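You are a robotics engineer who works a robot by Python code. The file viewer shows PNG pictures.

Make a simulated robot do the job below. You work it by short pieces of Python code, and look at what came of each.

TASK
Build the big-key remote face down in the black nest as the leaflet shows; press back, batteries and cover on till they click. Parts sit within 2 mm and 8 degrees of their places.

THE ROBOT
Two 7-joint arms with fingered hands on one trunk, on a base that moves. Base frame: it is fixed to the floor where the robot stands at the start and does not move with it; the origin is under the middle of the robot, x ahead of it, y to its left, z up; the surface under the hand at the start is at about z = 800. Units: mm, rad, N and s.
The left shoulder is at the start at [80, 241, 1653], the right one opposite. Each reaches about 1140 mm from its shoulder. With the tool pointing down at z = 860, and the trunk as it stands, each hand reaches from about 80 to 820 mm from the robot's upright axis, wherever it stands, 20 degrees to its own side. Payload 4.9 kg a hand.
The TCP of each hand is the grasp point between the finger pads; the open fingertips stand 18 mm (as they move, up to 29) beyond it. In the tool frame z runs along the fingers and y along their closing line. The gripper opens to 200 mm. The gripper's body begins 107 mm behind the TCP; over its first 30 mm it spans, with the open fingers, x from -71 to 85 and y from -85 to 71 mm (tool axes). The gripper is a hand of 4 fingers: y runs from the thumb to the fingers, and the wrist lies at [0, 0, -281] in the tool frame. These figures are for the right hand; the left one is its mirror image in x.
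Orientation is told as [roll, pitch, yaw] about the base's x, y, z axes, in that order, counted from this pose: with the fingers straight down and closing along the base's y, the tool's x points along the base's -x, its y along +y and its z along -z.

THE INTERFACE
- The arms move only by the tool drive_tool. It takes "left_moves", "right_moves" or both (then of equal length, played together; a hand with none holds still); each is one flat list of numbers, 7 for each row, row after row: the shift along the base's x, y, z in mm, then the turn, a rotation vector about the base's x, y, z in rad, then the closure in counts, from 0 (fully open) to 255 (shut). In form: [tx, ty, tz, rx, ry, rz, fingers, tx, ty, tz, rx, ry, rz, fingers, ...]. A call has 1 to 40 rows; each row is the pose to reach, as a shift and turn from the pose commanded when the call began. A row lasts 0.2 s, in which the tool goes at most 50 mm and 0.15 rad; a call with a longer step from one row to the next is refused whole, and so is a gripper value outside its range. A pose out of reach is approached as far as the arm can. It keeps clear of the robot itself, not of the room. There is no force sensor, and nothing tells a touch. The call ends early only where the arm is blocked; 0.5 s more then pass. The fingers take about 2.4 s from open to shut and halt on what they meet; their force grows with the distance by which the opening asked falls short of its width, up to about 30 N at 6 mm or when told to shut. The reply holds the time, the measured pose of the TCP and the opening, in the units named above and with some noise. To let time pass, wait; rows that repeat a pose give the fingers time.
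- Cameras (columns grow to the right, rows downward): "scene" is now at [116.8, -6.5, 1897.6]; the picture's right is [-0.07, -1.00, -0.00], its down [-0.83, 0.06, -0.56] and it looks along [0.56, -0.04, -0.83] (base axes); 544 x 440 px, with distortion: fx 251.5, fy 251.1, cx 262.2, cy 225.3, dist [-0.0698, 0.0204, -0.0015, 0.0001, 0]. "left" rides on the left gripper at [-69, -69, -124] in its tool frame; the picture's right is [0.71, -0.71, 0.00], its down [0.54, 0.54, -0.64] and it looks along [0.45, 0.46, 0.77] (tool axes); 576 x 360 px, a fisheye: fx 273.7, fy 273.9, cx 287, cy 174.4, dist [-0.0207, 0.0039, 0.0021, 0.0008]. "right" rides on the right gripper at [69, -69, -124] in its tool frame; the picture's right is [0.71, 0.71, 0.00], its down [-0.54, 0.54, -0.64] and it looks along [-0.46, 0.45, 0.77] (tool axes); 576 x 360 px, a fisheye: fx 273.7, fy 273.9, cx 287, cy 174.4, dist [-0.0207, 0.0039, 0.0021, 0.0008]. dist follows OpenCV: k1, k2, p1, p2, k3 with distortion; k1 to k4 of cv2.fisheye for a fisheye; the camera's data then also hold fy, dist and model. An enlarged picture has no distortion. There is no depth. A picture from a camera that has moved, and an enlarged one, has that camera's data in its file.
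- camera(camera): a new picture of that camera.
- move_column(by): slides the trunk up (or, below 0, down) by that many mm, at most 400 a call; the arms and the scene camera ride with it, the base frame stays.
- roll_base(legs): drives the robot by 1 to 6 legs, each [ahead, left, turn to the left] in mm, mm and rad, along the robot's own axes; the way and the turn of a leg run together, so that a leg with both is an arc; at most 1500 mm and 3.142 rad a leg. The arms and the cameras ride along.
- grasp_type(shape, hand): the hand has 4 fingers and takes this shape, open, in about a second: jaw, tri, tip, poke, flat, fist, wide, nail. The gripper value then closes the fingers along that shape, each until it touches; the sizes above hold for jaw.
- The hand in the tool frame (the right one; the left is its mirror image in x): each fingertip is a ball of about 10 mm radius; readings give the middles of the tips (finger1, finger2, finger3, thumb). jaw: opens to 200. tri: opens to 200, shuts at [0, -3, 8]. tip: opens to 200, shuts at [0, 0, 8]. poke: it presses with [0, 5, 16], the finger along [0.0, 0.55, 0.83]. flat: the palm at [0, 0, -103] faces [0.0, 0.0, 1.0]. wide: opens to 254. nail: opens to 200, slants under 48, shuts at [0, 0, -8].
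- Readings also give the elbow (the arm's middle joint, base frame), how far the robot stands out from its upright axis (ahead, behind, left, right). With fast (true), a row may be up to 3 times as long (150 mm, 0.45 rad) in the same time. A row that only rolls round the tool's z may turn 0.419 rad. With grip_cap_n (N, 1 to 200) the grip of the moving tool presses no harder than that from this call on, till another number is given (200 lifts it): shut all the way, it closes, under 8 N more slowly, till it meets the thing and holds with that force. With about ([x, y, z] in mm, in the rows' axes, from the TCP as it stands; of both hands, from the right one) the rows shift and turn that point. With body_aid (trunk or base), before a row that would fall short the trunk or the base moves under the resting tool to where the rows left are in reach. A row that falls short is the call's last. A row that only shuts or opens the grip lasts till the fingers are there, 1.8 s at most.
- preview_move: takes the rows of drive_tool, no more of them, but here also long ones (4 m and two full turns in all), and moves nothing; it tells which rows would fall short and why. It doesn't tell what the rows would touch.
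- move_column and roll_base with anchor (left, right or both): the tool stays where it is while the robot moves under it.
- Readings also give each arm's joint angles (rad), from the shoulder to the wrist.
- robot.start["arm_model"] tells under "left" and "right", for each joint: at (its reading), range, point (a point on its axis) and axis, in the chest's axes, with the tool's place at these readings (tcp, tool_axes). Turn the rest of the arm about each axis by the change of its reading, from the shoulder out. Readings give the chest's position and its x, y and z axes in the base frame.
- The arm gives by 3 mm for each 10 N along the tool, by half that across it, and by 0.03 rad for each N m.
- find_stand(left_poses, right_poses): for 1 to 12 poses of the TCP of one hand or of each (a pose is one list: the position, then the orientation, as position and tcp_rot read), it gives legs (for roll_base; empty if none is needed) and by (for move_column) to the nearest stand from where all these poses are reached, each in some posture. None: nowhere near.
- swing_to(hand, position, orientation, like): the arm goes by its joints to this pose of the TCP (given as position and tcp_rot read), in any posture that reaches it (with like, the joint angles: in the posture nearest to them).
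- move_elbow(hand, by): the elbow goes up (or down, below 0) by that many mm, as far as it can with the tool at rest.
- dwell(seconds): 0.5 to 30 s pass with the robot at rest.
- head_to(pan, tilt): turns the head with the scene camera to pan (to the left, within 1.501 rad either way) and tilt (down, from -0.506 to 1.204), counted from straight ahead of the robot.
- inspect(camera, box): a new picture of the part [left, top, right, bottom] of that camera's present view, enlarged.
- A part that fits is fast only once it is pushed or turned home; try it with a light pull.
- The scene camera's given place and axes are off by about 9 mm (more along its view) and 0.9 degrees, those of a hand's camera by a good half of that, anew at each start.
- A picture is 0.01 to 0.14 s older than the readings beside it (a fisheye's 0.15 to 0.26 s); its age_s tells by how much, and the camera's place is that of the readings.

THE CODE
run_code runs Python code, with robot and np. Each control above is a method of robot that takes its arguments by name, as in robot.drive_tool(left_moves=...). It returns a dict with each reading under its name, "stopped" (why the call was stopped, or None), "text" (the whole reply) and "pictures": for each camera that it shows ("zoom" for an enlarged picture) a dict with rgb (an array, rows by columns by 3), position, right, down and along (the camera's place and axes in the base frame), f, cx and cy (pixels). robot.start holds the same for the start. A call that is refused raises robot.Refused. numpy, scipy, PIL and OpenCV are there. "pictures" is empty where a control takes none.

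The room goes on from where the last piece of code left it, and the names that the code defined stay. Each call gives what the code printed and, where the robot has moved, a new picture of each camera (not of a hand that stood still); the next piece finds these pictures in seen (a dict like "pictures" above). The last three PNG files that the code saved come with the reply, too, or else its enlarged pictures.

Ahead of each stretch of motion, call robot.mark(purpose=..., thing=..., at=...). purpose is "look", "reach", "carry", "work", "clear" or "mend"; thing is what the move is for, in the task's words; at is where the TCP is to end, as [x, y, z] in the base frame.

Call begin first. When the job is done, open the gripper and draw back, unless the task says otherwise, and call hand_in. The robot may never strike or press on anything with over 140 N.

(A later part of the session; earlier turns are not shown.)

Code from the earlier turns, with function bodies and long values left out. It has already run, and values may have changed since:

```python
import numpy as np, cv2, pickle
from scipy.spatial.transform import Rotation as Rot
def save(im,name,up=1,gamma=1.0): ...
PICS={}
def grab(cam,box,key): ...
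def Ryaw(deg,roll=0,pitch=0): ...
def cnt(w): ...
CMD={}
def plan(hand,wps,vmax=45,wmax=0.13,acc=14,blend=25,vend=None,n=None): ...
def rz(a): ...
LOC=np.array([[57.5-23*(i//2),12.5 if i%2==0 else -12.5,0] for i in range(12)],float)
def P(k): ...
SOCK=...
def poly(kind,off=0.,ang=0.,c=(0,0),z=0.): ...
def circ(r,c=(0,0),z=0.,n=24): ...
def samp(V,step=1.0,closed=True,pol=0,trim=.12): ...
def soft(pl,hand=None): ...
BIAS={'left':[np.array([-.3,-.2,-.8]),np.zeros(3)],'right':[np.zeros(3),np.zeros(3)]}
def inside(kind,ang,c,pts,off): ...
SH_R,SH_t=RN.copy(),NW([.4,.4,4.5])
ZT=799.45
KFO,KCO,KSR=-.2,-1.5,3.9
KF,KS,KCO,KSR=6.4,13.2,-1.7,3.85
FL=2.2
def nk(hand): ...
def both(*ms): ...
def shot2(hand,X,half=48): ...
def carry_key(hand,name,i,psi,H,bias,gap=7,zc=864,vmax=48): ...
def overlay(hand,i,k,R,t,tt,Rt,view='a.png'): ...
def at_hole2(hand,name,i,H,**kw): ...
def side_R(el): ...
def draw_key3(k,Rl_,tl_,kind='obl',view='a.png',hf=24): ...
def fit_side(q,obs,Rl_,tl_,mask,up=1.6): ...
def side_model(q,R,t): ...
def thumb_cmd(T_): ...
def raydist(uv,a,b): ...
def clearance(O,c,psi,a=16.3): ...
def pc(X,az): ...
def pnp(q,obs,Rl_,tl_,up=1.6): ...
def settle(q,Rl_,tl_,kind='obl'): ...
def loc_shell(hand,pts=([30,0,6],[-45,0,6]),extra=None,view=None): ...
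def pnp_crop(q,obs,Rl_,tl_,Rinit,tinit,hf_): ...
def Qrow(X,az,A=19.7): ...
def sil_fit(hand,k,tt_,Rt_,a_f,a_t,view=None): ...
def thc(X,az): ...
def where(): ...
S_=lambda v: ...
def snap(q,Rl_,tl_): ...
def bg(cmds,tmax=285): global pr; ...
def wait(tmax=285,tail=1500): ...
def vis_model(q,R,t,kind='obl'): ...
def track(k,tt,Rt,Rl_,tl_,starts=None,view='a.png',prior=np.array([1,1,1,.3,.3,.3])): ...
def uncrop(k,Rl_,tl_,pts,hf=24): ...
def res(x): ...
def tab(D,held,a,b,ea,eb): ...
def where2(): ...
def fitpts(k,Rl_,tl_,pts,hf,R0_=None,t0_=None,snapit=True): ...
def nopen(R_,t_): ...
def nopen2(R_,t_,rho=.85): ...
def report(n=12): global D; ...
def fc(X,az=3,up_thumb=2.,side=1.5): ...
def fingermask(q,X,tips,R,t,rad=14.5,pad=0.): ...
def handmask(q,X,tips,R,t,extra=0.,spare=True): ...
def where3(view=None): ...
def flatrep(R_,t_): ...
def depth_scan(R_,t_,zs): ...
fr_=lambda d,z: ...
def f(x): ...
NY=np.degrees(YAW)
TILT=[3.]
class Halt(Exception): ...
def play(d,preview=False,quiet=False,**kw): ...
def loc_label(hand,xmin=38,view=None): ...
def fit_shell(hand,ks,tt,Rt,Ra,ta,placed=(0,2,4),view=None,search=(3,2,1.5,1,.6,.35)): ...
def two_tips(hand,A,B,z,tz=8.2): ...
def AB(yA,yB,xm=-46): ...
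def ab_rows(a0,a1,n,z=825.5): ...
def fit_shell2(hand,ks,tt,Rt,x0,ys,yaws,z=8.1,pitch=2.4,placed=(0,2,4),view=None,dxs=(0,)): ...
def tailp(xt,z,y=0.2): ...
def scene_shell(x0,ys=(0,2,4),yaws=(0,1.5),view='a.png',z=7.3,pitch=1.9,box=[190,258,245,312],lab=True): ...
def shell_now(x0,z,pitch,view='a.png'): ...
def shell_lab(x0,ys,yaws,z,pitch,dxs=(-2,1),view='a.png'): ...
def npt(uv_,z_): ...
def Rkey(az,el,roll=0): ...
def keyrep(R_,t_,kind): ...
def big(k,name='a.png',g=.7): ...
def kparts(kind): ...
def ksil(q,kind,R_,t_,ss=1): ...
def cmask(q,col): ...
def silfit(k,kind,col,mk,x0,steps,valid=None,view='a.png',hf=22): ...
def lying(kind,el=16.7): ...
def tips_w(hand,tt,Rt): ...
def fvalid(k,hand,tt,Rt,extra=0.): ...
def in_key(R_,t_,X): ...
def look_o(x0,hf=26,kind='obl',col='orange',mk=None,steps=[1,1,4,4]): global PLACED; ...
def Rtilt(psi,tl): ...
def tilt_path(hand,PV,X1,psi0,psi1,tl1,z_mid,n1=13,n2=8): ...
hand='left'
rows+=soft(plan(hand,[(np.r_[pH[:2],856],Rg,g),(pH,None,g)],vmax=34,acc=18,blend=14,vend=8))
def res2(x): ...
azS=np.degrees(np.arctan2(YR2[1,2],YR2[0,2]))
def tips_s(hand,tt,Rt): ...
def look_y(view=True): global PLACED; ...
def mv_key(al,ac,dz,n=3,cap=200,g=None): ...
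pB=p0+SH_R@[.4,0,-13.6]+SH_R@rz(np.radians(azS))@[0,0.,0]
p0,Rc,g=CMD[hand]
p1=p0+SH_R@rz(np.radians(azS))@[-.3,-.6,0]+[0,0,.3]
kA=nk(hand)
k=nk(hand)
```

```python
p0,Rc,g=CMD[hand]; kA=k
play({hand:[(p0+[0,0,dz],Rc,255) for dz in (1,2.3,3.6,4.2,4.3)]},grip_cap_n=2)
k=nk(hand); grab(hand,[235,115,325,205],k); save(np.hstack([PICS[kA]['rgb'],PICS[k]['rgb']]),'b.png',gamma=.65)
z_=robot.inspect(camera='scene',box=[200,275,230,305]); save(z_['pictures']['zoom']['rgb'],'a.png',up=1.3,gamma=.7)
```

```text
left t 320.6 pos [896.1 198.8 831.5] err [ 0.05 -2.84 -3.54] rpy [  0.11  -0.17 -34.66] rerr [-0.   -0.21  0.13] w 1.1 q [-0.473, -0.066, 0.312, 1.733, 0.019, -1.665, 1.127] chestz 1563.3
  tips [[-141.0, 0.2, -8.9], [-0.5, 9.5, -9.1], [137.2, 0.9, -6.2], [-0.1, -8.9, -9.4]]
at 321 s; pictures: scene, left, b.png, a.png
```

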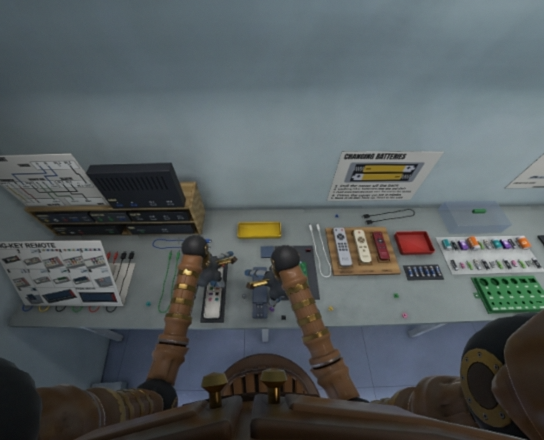

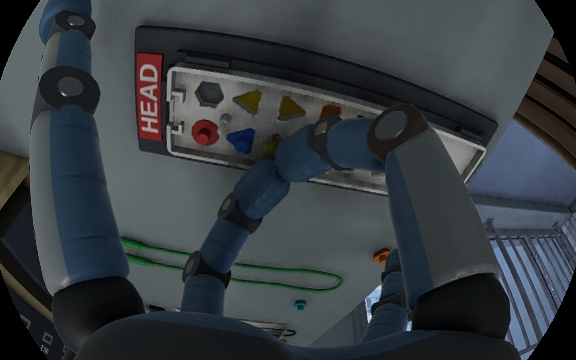

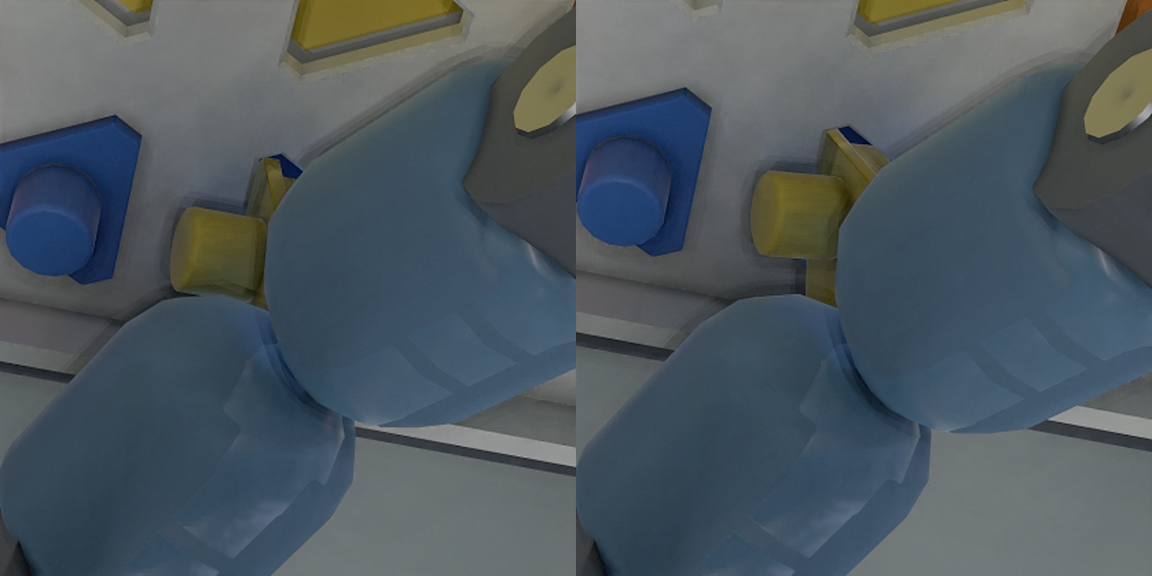

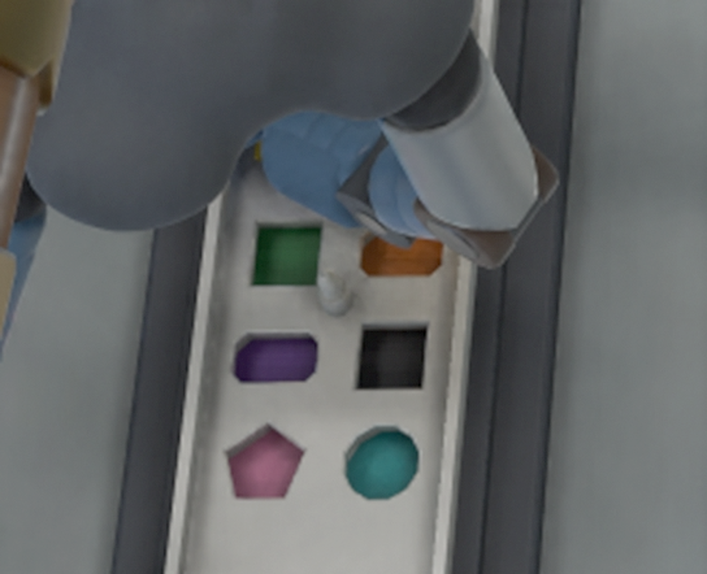

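```python
p0,Rc,g=CMD[hand]
play({hand:[(p0+[0,0,3],Rc,255),(p0+[0,0,4],Rc,cnt(30)),(p0+[0,0,4],Rc,cnt(30))]},grip_cap_n=200)
PLACED=[0,2,4]; tt,Rt=loc_shell(hand,pts=([45,0,6],[-45,0,6])); PLACED=[0,2]
ky3=shot2(hand,SH_t+SH_R@(LOC[4]+[2,0,7]),28); big(ky3); print([np.round(w_,1) for w_ in tips_s(hand,tt,Rt)],SH_R.T@(P(ky3)['position']-SH_t))
```

```text
left t 321.7 pos [895.3 198.  836. ] err [-0.75 -3.64 -3.04] rpy [  0.11  -0.17 -34.66] rerr [-0.   -0.21  0.13] w 29.8 q [-0.473, -0.066, 0.311, 1.744, 0.019, -1.676, 1.127] chestz 1563.3
  tips [[-145.8, 0.2, -13.0], [0.1, 25.2, -8.3], [146.4, -0.1, -13.1], [-0.1, -24.4, -7.5]]
shell seen off by [ 0.42 -1.68 -0.24] [-0.06 -0.24  0.02] {'n': 335, 'med': 0.013, 'inl': 1.0}
bias [-0.31 -2.47 -2.57] [0.06 0.05 0.14]
[array([-2.4, -9.9, 30.2]), array([23.3, 32.6, 31. ])] [ 29.55 -79.43 143.03]
at 322 s; pictures: scene, left, a.png
```

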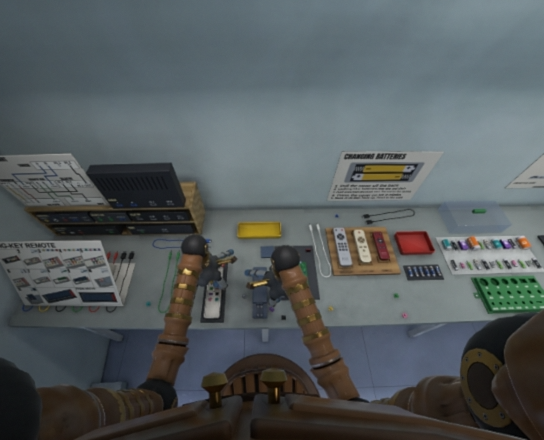

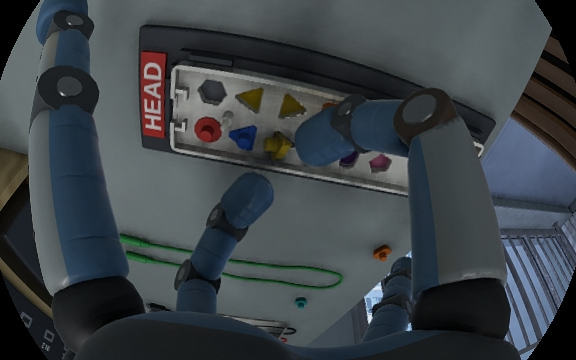

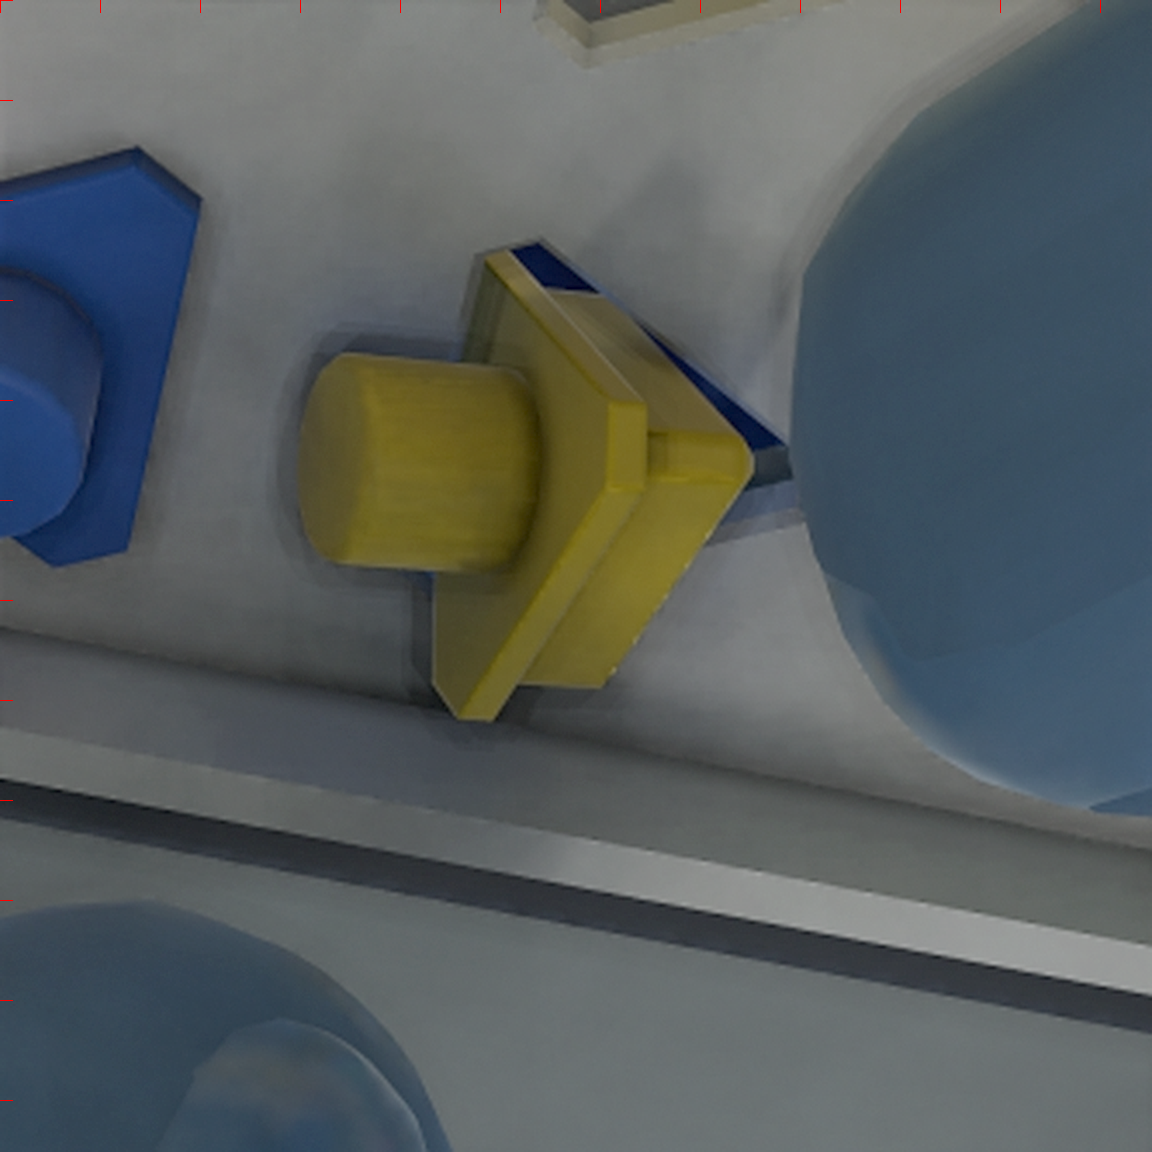

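```python
ob3=[((9.8,1.67,6.4),(608,403)),((9.8,-1.67,6.4),(608,490)),((9.8,1.67,5),(645,405)),((9.8,-1.67,5),(645,487)),((-3.45,-9.32,6.4),(458,717)),((-3.45,-9.32,5),(495,719)),((-6.35,-7.65,6.4),(433,683)),((-3.45,9.32,6.4),(485,262)),((8.3,.81,.5),(738,435)),((8.3,-.81,.5),(742,480)),((-3.45,-7.59,.5),(602,686)),((0,0,13.2),(338,458))]
Ri=np.c_[[0,-.4,.917],[0,-.917,-.4],[1,0,0]]
YR3,Yt3=pnp(P(ky3),ob3,Ri,LOC[4]+[-1,0,5],up=2); keyrep(YR3,Yt3,'tri')
def pen_floor(R_,t_,kind='tri',holes=(4,)):
    pts=np.vstack([samp(poly(kind,o_,z=z_),.4,trim=0)[:,:3] for o_,z_ in [(KCO-.5,0)]+[(KCO,zz) for zz in (.5,1.5,2.5,3.5,4.5)]+[(KFO,5),(KFO,6.4)]]+[circ(3.9,z=zz) for zz in (7,9,11,13)])
    X=t_+pts@R_.T; inh=np.zeros(len(X),bool)
    for i in holes: inh|=inside(SOCK[i][0],SOCK[i][1],LOC[i][:2],X,-.9)
    bad=~inh&(X[:,2]<FL); return int(bad.sum()),round(float((FL-X[~inh,2]).max()),1),round(float(X[:,2].min()),1)
ray_=Yt3+YR3@[0,0,6]-SH_R.T@(P(ky3)['position']-SH_t); ray_/=-ray_[2]
for d_ in np.arange(-4,4.1,1): print(d_,pen_floor(YR3,Yt3+ray_*d_))
draw_key3(ky3,YR3,Yt3,'tri',hf=20)
```

```text
[ 4. -6.  1. -3.  1. -4. -2.  3.  5.  2.  0.  3.  4.  0. -4. -8. -2.  7. -8.  4. -3.  1.  5. -0.]
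t [ 8.1 14.6  0.9] stem az -6 el 17 x axis [-0.28 -0.69  0.67] y axis [ 0.14 -0.72 -0.68]
cap0 [[5.9, 8.3, 5.9], [10.1, 11.5, -6.6], [10.4, 13.1, -6.9], [8.5, 22.8, 2.3], [8.0, 22.5, 3.8], [5.6, 9.5, 7.0]]
fl5 [[10.3, 6.2, 7.8], [15.1, 9.8, -6.3], [15.7, 13.0, -7.1], [13.5, 24.0, 3.3], [12.5, 23.2, 6.4], [9.9, 8.6, 10.1]]
fl6.4 [[11.7, 6.1, 8.3], [16.4, 9.7, -5.8], [17.0, 12.9, -6.6], [14.9, 23.9, 3.8], [13.8, 23.1, 6.8], [11.2, 8.5, 10.5]]
stem end centre [20.6 13.4  4.8] low [21.8 13.3  1.1] high [19.5 13.5  8.6]
-4.0 (9, 4.8, -3.0)
-3.0 (6, 5.8, -4.0)
-2.0 (12, 6.8, -5.0)
-1.0 (46, 2.5, -6.0)
0.0 (95, 4.1, -7.0)
1.0 (143, 5.7, -8.0)
2.0 (195, 7.2, -9.0)
3.0 (273, 9.1, -10.0)
4.0 (353, 10.6, -11.0)
at 322 s; pictures: a.png
```

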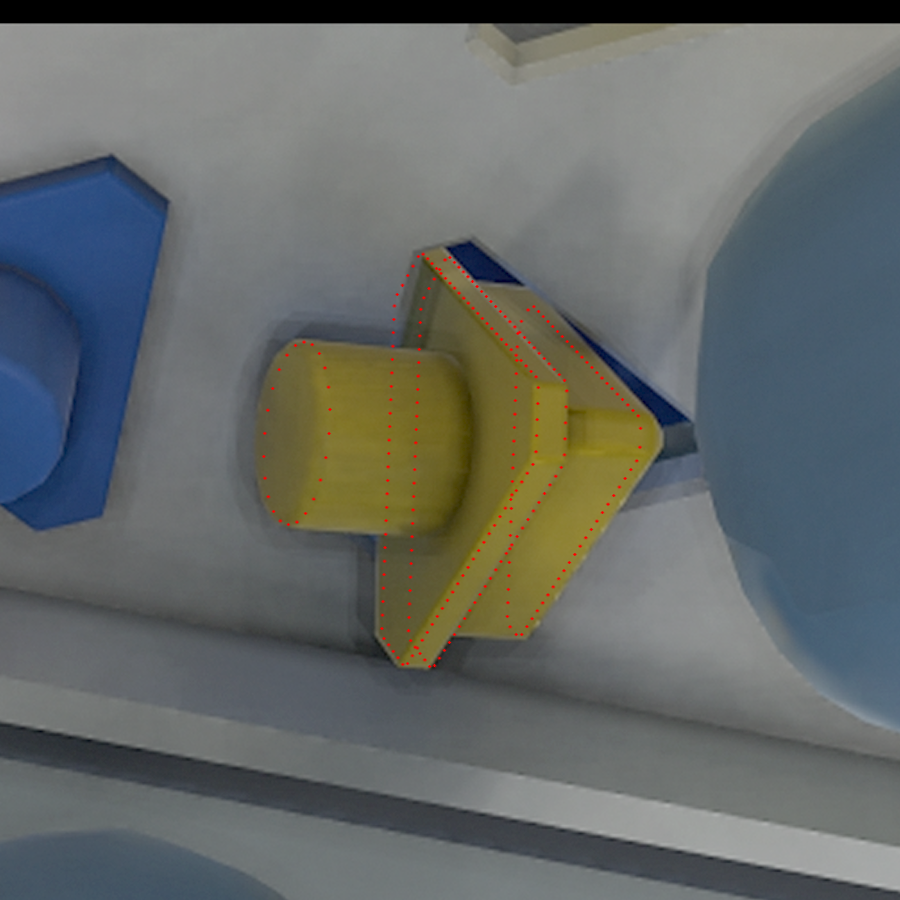

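```python
Yt3b=Yt3+ray_*-2.6; keyrep(YR3,Yt3b,'tri')
GT=np.array([0,.5,3.0]); XS=Yt3b+YR3@[0,0,11.8]; print(XS)
Rg=Ryaw(-6+NY)@Rot.from_rotvec([np.radians(-8),0,0]).as_matrix(); BIAS[hand][1]=np.zeros(3)
pS=SH_t+SH_R@XS-Rg@GT-BIAS[hand][0]
robot.mark(purpose='mend',thing='yellow key',at=[float(v) for v in pS])
TILT[0]=10; g=cnt(19); p0,Rc,_g=CMD[hand]
pl=[(a,b,g) for a,b,c_ in soft(plan(hand,[(pS+[0,0,13],Rg,g)],vmax=8,acc=5),hand)]+[(pS+[0,0,9],Rg,g),(pS+[0,0,7.3],Rg,g),(pS+[0,0,7],Rg,g)]
play({hand:pl},grip_cap_n=200)
PLACED=[0,2,4]; tt,Rt=loc_shell(hand,pts=([45,0,6],[-45,0,6])); PLACED=[0,2]
ky4=shot2(hand,SH_t+SH_R@(LOC[4]+[4,0,7]),34); draw_key3(ky4,YR3,Yt3b,'tri',hf=20); print('G',SH_R.T@(tt+Rt@GT-SH_t),[np.round(w_,1) for w_ in tips_s(hand,tt,Rt)])
```

```text
t [ 8.4 12.9  3.5] stem az -6 el 17 x axis [-0.28 -0.69  0.67] y axis [ 0.14 -0.72 -0.68]
cap0 [[6.2, 6.6, 8.5], [10.4, 9.8, -4.0], [10.7, 11.3, -4.3], [8.8, 21.1, 4.9], [8.3, 20.7, 6.4], [5.9, 7.8, 9.6]]
fl5 [[10.6, 4.5, 10.4], [15.4, 8.1, -3.7], [16.0, 11.3, -4.5], [13.8, 22.3, 5.9], [12.8, 21.5, 9.0], [10.2, 6.9, 12.7]]
fl6.4 [[12.0, 4.3, 10.9], [16.7, 7.9, -3.2], [17.3, 11.1, -4.0], [15.1, 22.2, 6.4], [14.1, 21.4, 9.4], [11.5, 6.7, 13.1]]
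stem end centre [20.9 11.6  7.4] low [22.1 11.5  3.7] high [19.8 11.7 11.2]
[19.58 11.77  7.02]
left t 324.0 pos [904.6 197.8 829.5] err [-0.7  -3.16 -3.74] rpy [ 8.14  0.11 -9.34] rerr [ 0.15  0.09 -0.11] w 18.4 q [-0.489, -0.042, 0.25, 1.698, -0.133, -1.667, 1.635] chestz 1563.3
  tips [[-144.2, 0.1, -10.7], [0.2, 19.4, -7.7], [146.4, -0.1, -13.1], [0.0, -19.7, -8.0]]
shell seen off by [-0.27 -1.26 -0.78] [ 0.09 -0.12 -0.06] {'n': 412, 'med': 0.016, 'inl': 0.98}
bias [-0.32 -2.36 -2.44] [0.11 0.23 0.02]
G [19.55 11.88 14.16] [array([17.3, -9.5, 22.2]), array([21.2, 29. , 27.4])]
at 324 s; pictures: scene, left, a.png
```

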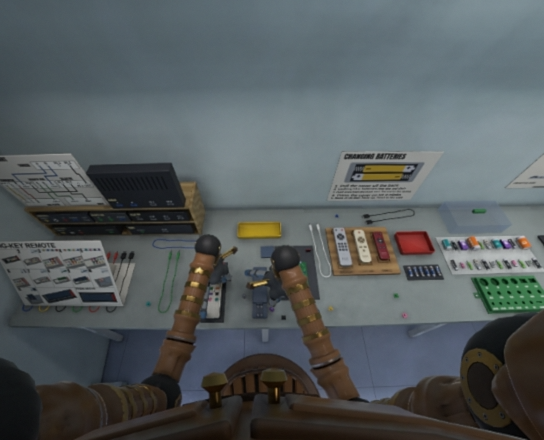

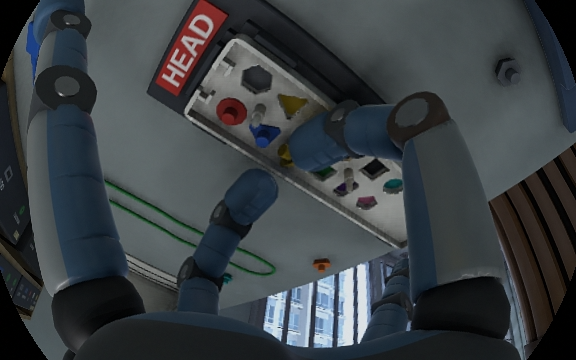

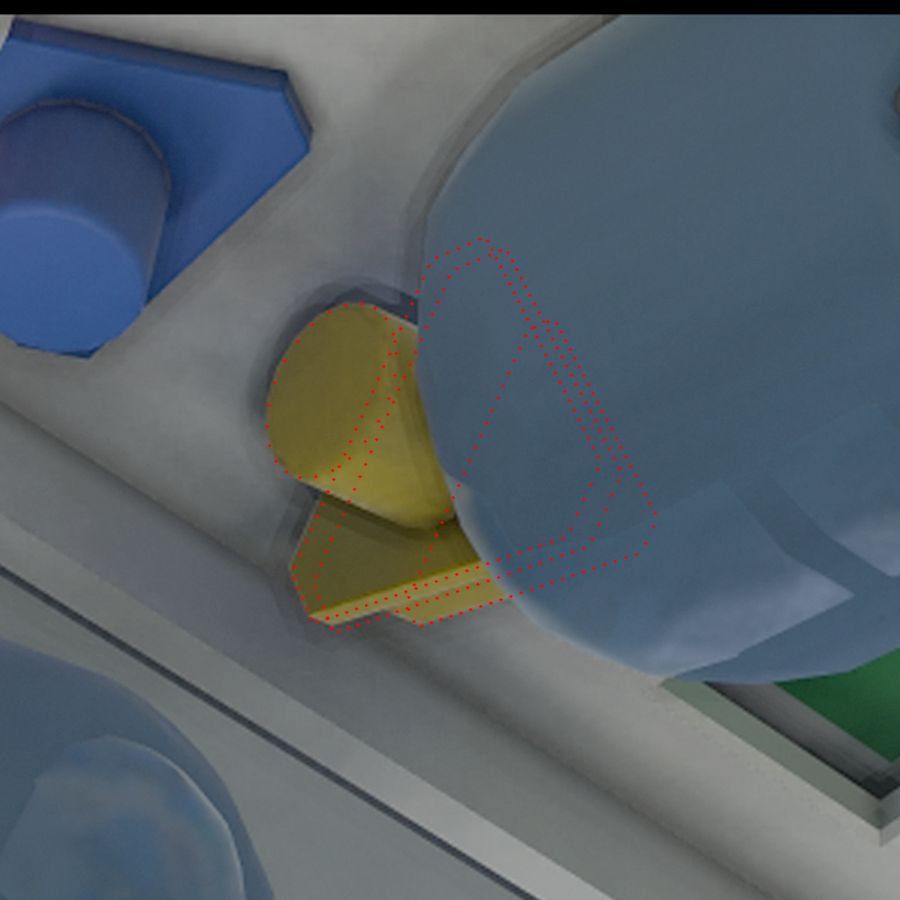

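```python
p0,Rc,g=CMD[hand]; p1=p0+[0,0,-7.3]
play({hand:[(p0+[0,0,dz],Rc,g) for dz in (-2.5,-5.2,-6.8,-7.3,-7.3)]},grip_cap_n=200)
def look_y2(R_,t_,hf=20):
    global PLACED
    pl_=PLACED; PLACED=sorted(set(pl_+[4])); tt,Rt=loc_shell(hand,pts=([45,0,6],[-45,0,6])); PLACED=pl_
    k=shot2(hand,SH_t+SH_R@(t_+R_@[0,0,7]),40); draw_key3(k,R_,t_,'tri',hf=hf); print('G',SH_R.T@(tt+Rt@GT-SH_t),[np.round(w_,1) for w_ in tips_s(hand,tt,Rt)]); return tt,Rt,k
tt,Rt,k=look_y2(YR3,Yt3b)
```

```text
left t 325.1 pos [905.1 196.9 824.2] err [-0.2  -4.06 -1.74] rpy [ 7.91  0.06 -9.22] rerr [-0.08  0.07  0.01] w 18.5 q [-0.487, -0.04, 0.25, 1.681, -0.129, -1.649, 1.635] chestz 1563.3
  tips [[-144.2, 0.1, -10.7], [0.2, 19.4, -7.7], [146.4, -0.1, -13.1], [-0.4, -17.6, -8.4]]
shell seen off by [-0.77 -1.23 -0.8 ] [ 0.05 -0.12  0.03] {'n': 407, 'med': 0.019, 'inl': 0.98}
bias [ 0.52 -2.82 -1.49] [-0.08  0.19 -0.09]
G [20.42 11.46  7.8 ] [array([18.8, -8. , 16.6]), array([22.1, 28.6, 21. ])]
at 325 s; pictures: scene, left, a.png
```

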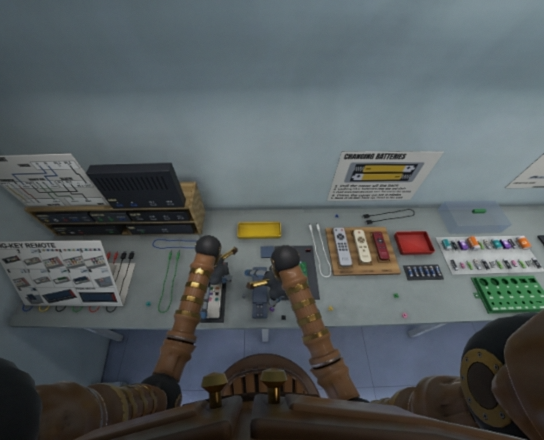

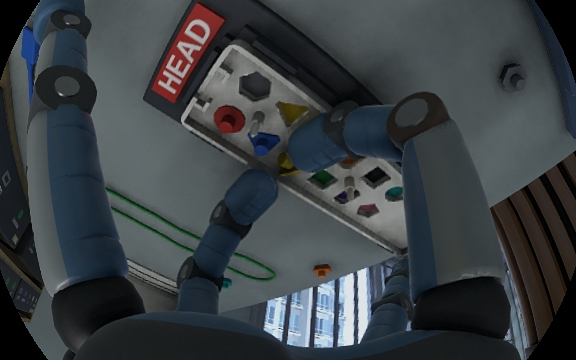

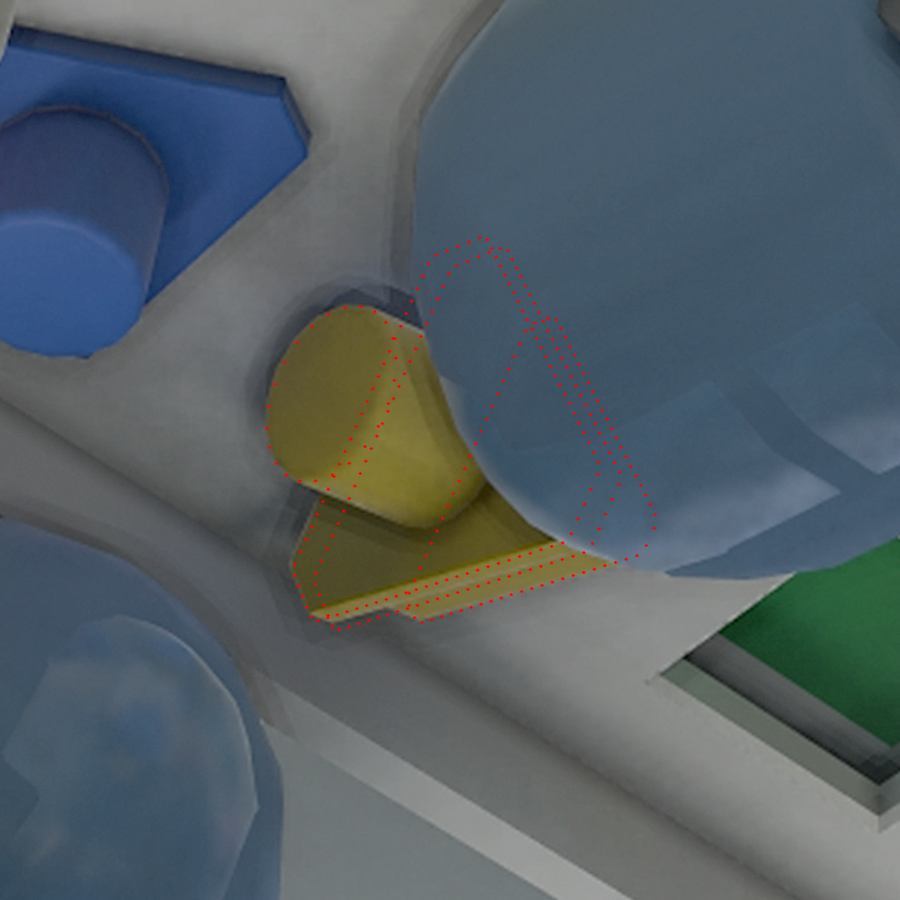

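```python
p0,Rc,g=CMD[hand]; p1=p0+SH_R@[-1.5,.3,-.9]
play({hand:[(p1,Rc,g),(p1,Rc,g),(p1,Rc,255)]},grip_cap_n=1)
tt,Rt,k=look_y2(YR3,Yt3b)
```

```text
left t 326.7 pos [903.8 197.2 824. ] err [-0.02 -4.15 -1.04] rpy [ 7.85  0.   -9.17] rerr [-0.15  0.02  0.07] w 8.6 q [-0.487, -0.044, 0.25, 1.684, -0.127, -1.649, 1.637] chestz 1563.3
  tips [[-141.5, -0.3, -9.4], [0.1, 14.5, -7.0], [143.8, 0.4, -10.7], [0.2, -14.0, -8.2]]
shell seen off by [-0.59 -1.08 -0.81] [ 0.16 -0.08  0.07] {'n': 373, 'med': 0.017, 'inl': 0.97}
bias [ 1.23 -3.56 -0.89] [-0.27  0.13 -0.01]
G [19.68 11.05  7.51] [array([17.8, -4.7, 16.7]), array([20.9, 23.5, 19.3])]
at 327 s; pictures: scene, left, a.png
```

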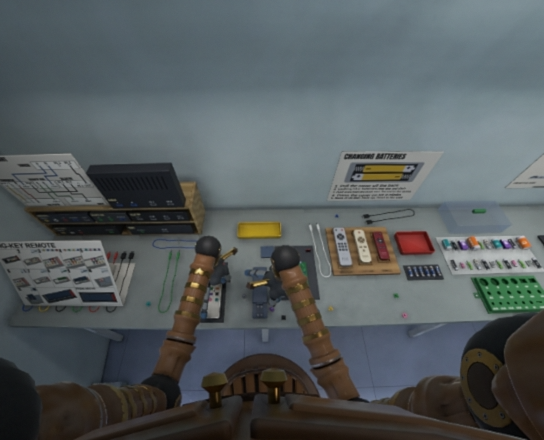

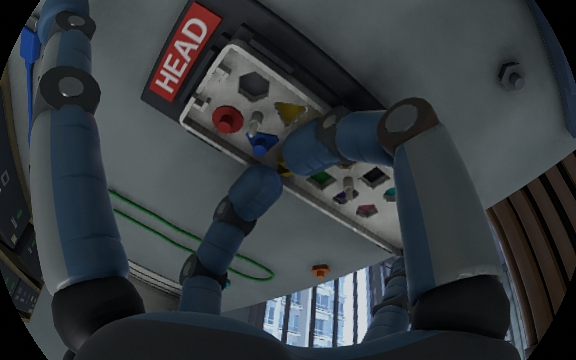

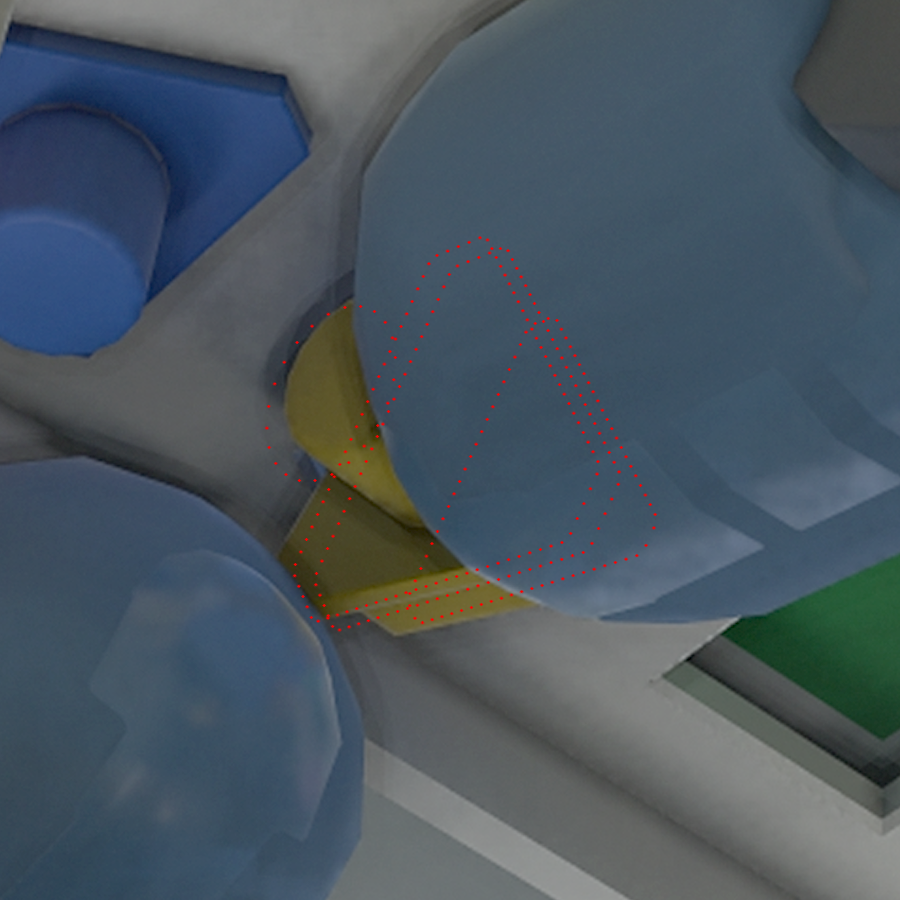

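```python
p0,Rc,g=CMD[hand]; kA=nk(hand); grab(hand,[235,115,325,205],kA)
play({hand:[(p0+SH_R@[-.2*max(0,dz-2),0,dz],Rc,255) for dz in (1.2,2.5,4,5.5,7,8.5,10,11,11.3)]},grip_cap_n=1)
k=nk(hand); grab(hand,[235,115,325,205],k); save(np.hstack([PICS[kA]['rgb'],PICS[k]['rgb']]),'a.png',gamma=.65)
```

```text
left t 329.0 pos [901.9 196.6 833.3] err [-0.07 -4.85 -3.04] rpy [ 8.14  0.   -9.28] rerr [ 0.13 -0.02 -0.05] w 8.7 q [-0.489, -0.049, 0.244, 1.714, -0.131, -1.676, 1.639] chestz 1563.3
  tips [[-141.5, -0.3, -9.4], [0.1, 14.5, -7.0], [140.7, -0.3, -10.2], [-0.6, -15.5, -7.9]]
at 329 s; pictures: scene, left, a.png
```

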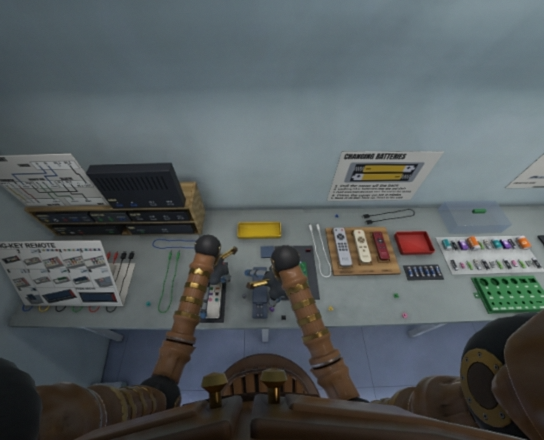

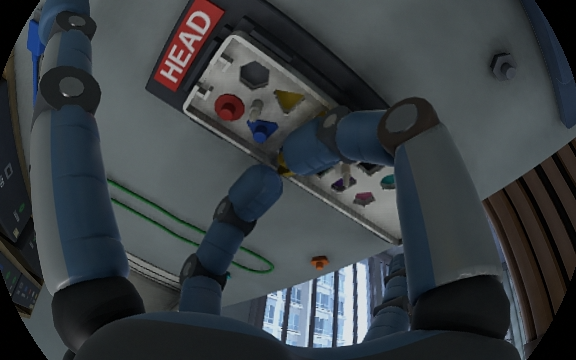

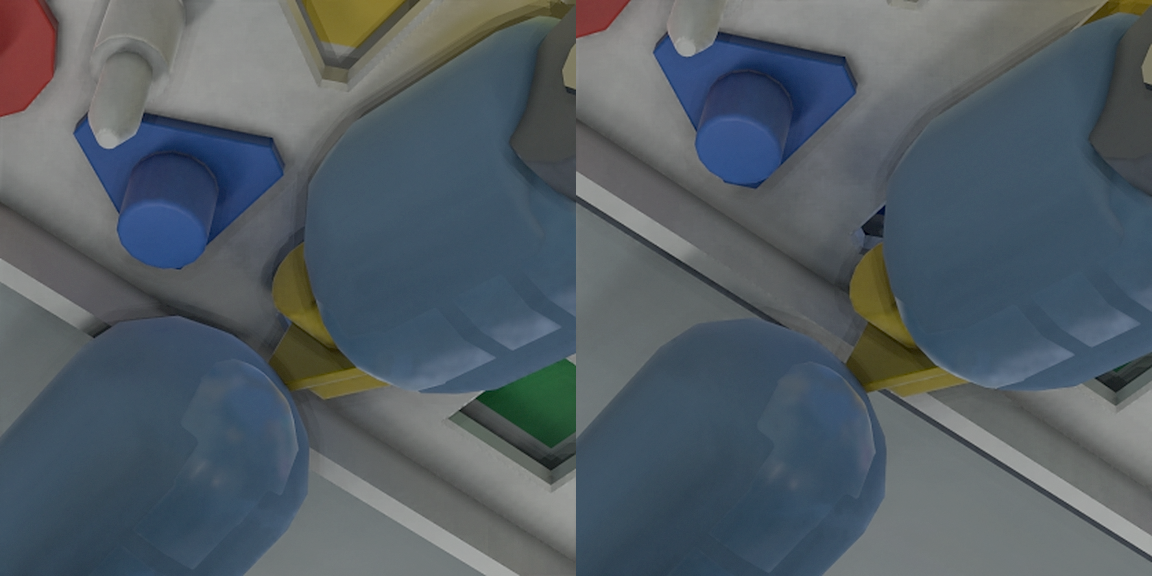

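```python
p0,Rc,g=CMD[hand]; BIAS[hand]=[np.array([-.5,-2.,-2.6]),np.zeros(3)]
Rnow=Ryaw(-9.3)@Rot.from_rotvec([np.radians(-8),0,0]).as_matrix(); s_w=SH_R@rz(np.radians(-10))@YR3[:,2]; s_t=Rnow.T@s_w
Rf=Rtilt(-22,-54); print('stem at the end',Rf@s_t)
XY=np.array([768.,282,ZT+14+4.5]); X0=p0+BIAS[hand][0]+Rc@GT
def addG(X,R_): rows.append((np.array(X)-R_@GT-BIAS[hand][0],R_,255))
rows=[]; Ra=Ryaw(-12)
addG(X0+[0,0,4],Rc); addG(X0+[-2,3,12],Rot.from_rotvec(.5*Rot.from_matrix(Ra@Rc.T).as_rotvec()).as_matrix()@Rc)
for f_,tl,z_ in ((.1,0,847),(.27,0,848),(.47,-2,848),(.66,-8,847),(.82,-15.5,844),(.93,-23,840),(.98,-30.5,835),(1,-38,829),(1,-45,824),(1,-50.5,820.5),(1,-53.3,818.6),(1,-54,XY[2]),(1,-54,XY[2])):
    addG(np.r_[X0[:2]+(XY[:2]-X0[:2])*f_,z_],Rtilt(-12-10*min(1,f_*1.5),tl))
prev=CMD[hand]
for a,b,c_ in rows:
    print(np.round(a,1),np.round(np.linalg.norm(Rot.from_matrix(b@prev[1].T).as_rotvec()),3),'low spare',np.round(a+BIAS[hand][0]+b@[140,0,-7])); prev=(a,b)
print(play({hand:rows},preview=True))
```

```text
stem at the end [ 0.23 -0.22  0.95]
[902.  201.5 840.3] 0.0 low spare [763. 221. 845.]
[900.  204.7 848.4] 0.074 low spare [762. 228. 853.]
[888.6 210.  852.6] 0.086 low spare [752. 241. 857.]
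[865.9 223.9 853.6] 0.045 low spare [731. 261. 858.]
[839.1 240.3 853.6] 0.063 low spare [706. 284. 853.]
[813.4 255.9 852.6] 0.116 low spare [683. 306. 837.]
[791.6 269.1 849.5] 0.131 low spare [664. 318. 816.]
[776.6 278.3 845.4] 0.131 low spare [654. 326. 795.]
[769.6 282.5 840.2] 0.131 low spare [654. 327. 773.]
[766.6 284.2 834. ] 0.131 low spare [660. 325. 751.]
[766.3 284.3 828.7] 0.122 low spare [669. 321. 732.]
[766.2 284.4 825. ] 0.096 low spare [678. 318. 719.]
[766.1 284.4 823. ] 0.049 low spare [683. 316. 712.]
[766.1 284.4 822.3] 0.012 low spare [684. 315. 711.]
[766.1 284.4 822.3] 0.0 low spare [684. 315. 711.]
every row is in reach
left fingertips at the last pose, as now bent (base frame): [[836.0, 253.0, 940.0], [766.0, 297.0, 824.0], [681.0, 315.0, 711.0], [754.0, 270.0, 824.0]]
at 329 s; pictures: scene
```

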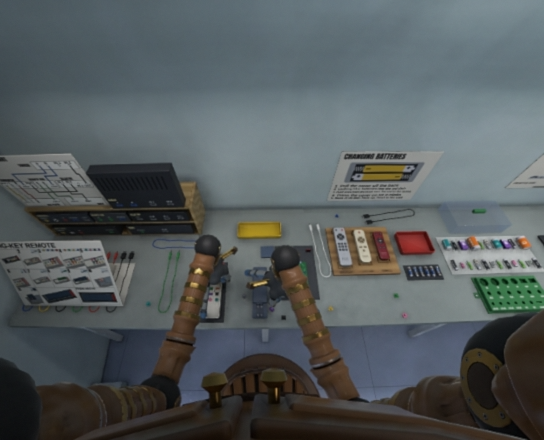

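```python
rows=[(a+np.array([0,-10,0])*min(1,max(0,(902-a[0])/135)),b,c_) for a,b,c_ in rows]
robot.mark(purpose='mend',thing='yellow key',at=[float(v) for v in rows[-1][0]])
TILT[0]=56; play({hand:rows},grip_cap_n=1)
k=nk(hand); grab(hand,[235,115,325,205],k); save(np.hstack([PICS[kA]['rgb'],PICS[k]['rgb']]),'a.png',gamma=.65)
z_=robot.inspect(camera='scene',box=[172,300,207,330]); save(z_['pictures']['zoom']['rgb'],'b.png',up=1.5)
```

```text
left t 332.8 pos [765.6 271.7 819.9] err [-0.46 -2.75 -2.41] rpy [  0.11 -54.09 -22.23] rerr [ 0.03 -0.11 -0.14] w 8.7 q [-0.667, -0.834, 0.293, 1.822, 0.735, -0.093, 1.056] chestz 1563.1
  tips [[-139.2, -0.1, -6.2], [-0.8, 13.9, -8.9], [140.7, -0.3, -10.2], [-0.2, -15.2, -8.4]]
at 333 s; pictures: scene, left, a.png, b.png
```

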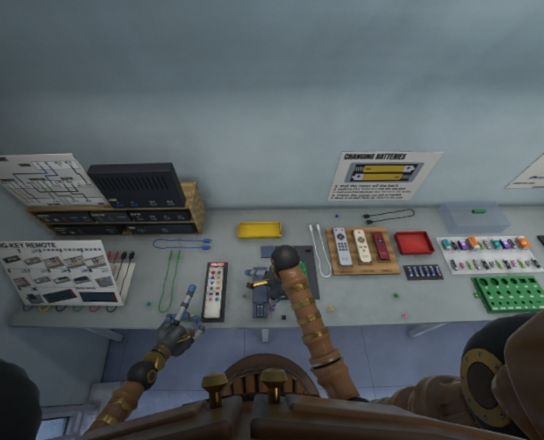

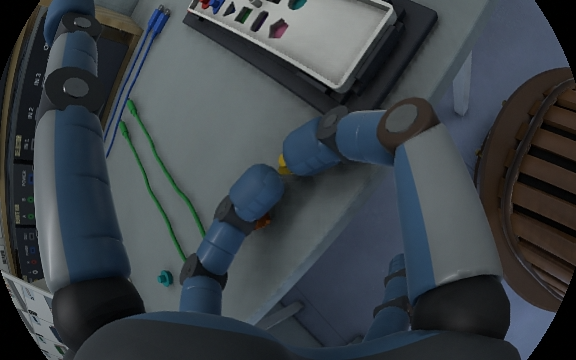

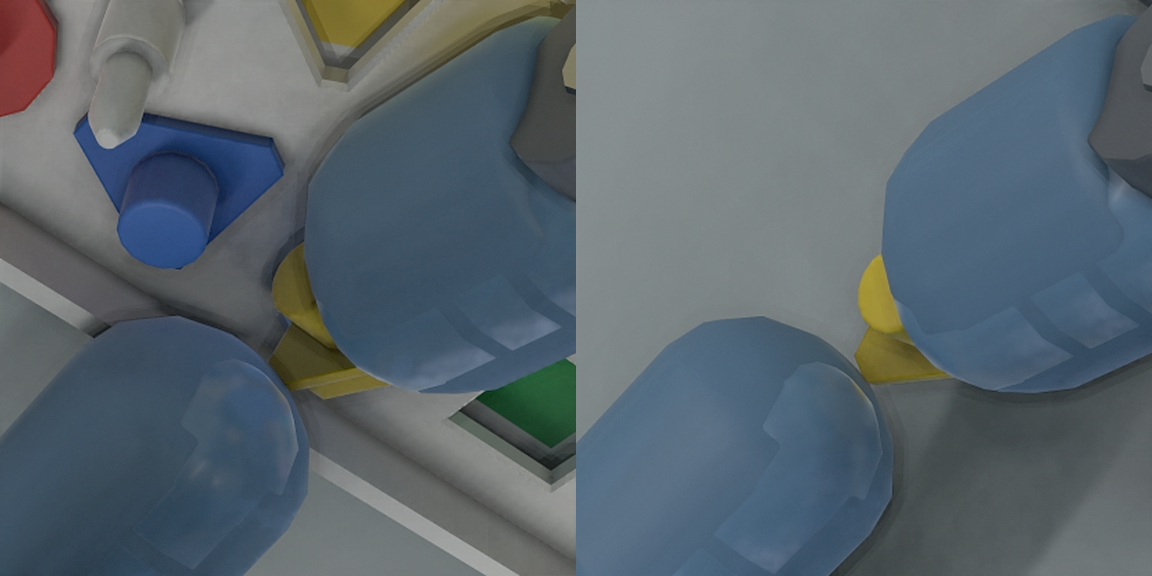

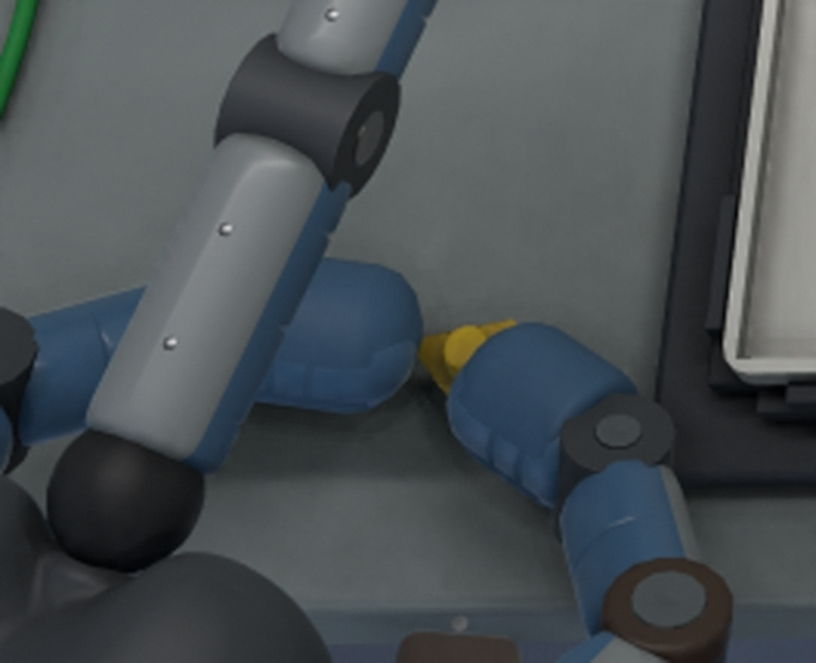

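```python
p0,Rc,g=CMD[hand]; p1=p0+[0,0,-4.6]
play({hand:[(p0+[0,0,-2],Rc,g),(p0+[0,0,-4],Rc,g),(p1,Rc,g),(p1,Rc,g),(p1,Rc,cnt(20))]},grip_cap_n=1)
k=nk(hand); grab(hand,[235,115,325,205],k); big(k,'a.png')
z_=robot.inspect(camera='scene',box=[172,300,207,330]); save(z_['pictures']['zoom']['rgb'],'b.png',up=1.5)
```

```text
left t 334.9 pos [764.4 270.4 814.6] err [-1.66 -4.05 -3.11] rpy [  0.11 -54.09 -22.23] rerr [ 0.03 -0.11 -0.14] w 19.6 q [-0.674, -0.827, 0.291, 1.808, 0.737, -0.082, 1.056] chestz 1563.1
  tips [[-142.9, -0.5, -9.7], [0.7, 18.8, -7.9], [143.0, 0.1, -10.2], [0.5, -19.5, -8.1]]
at 335 s; pictures: scene, left, a.png, b.png
```

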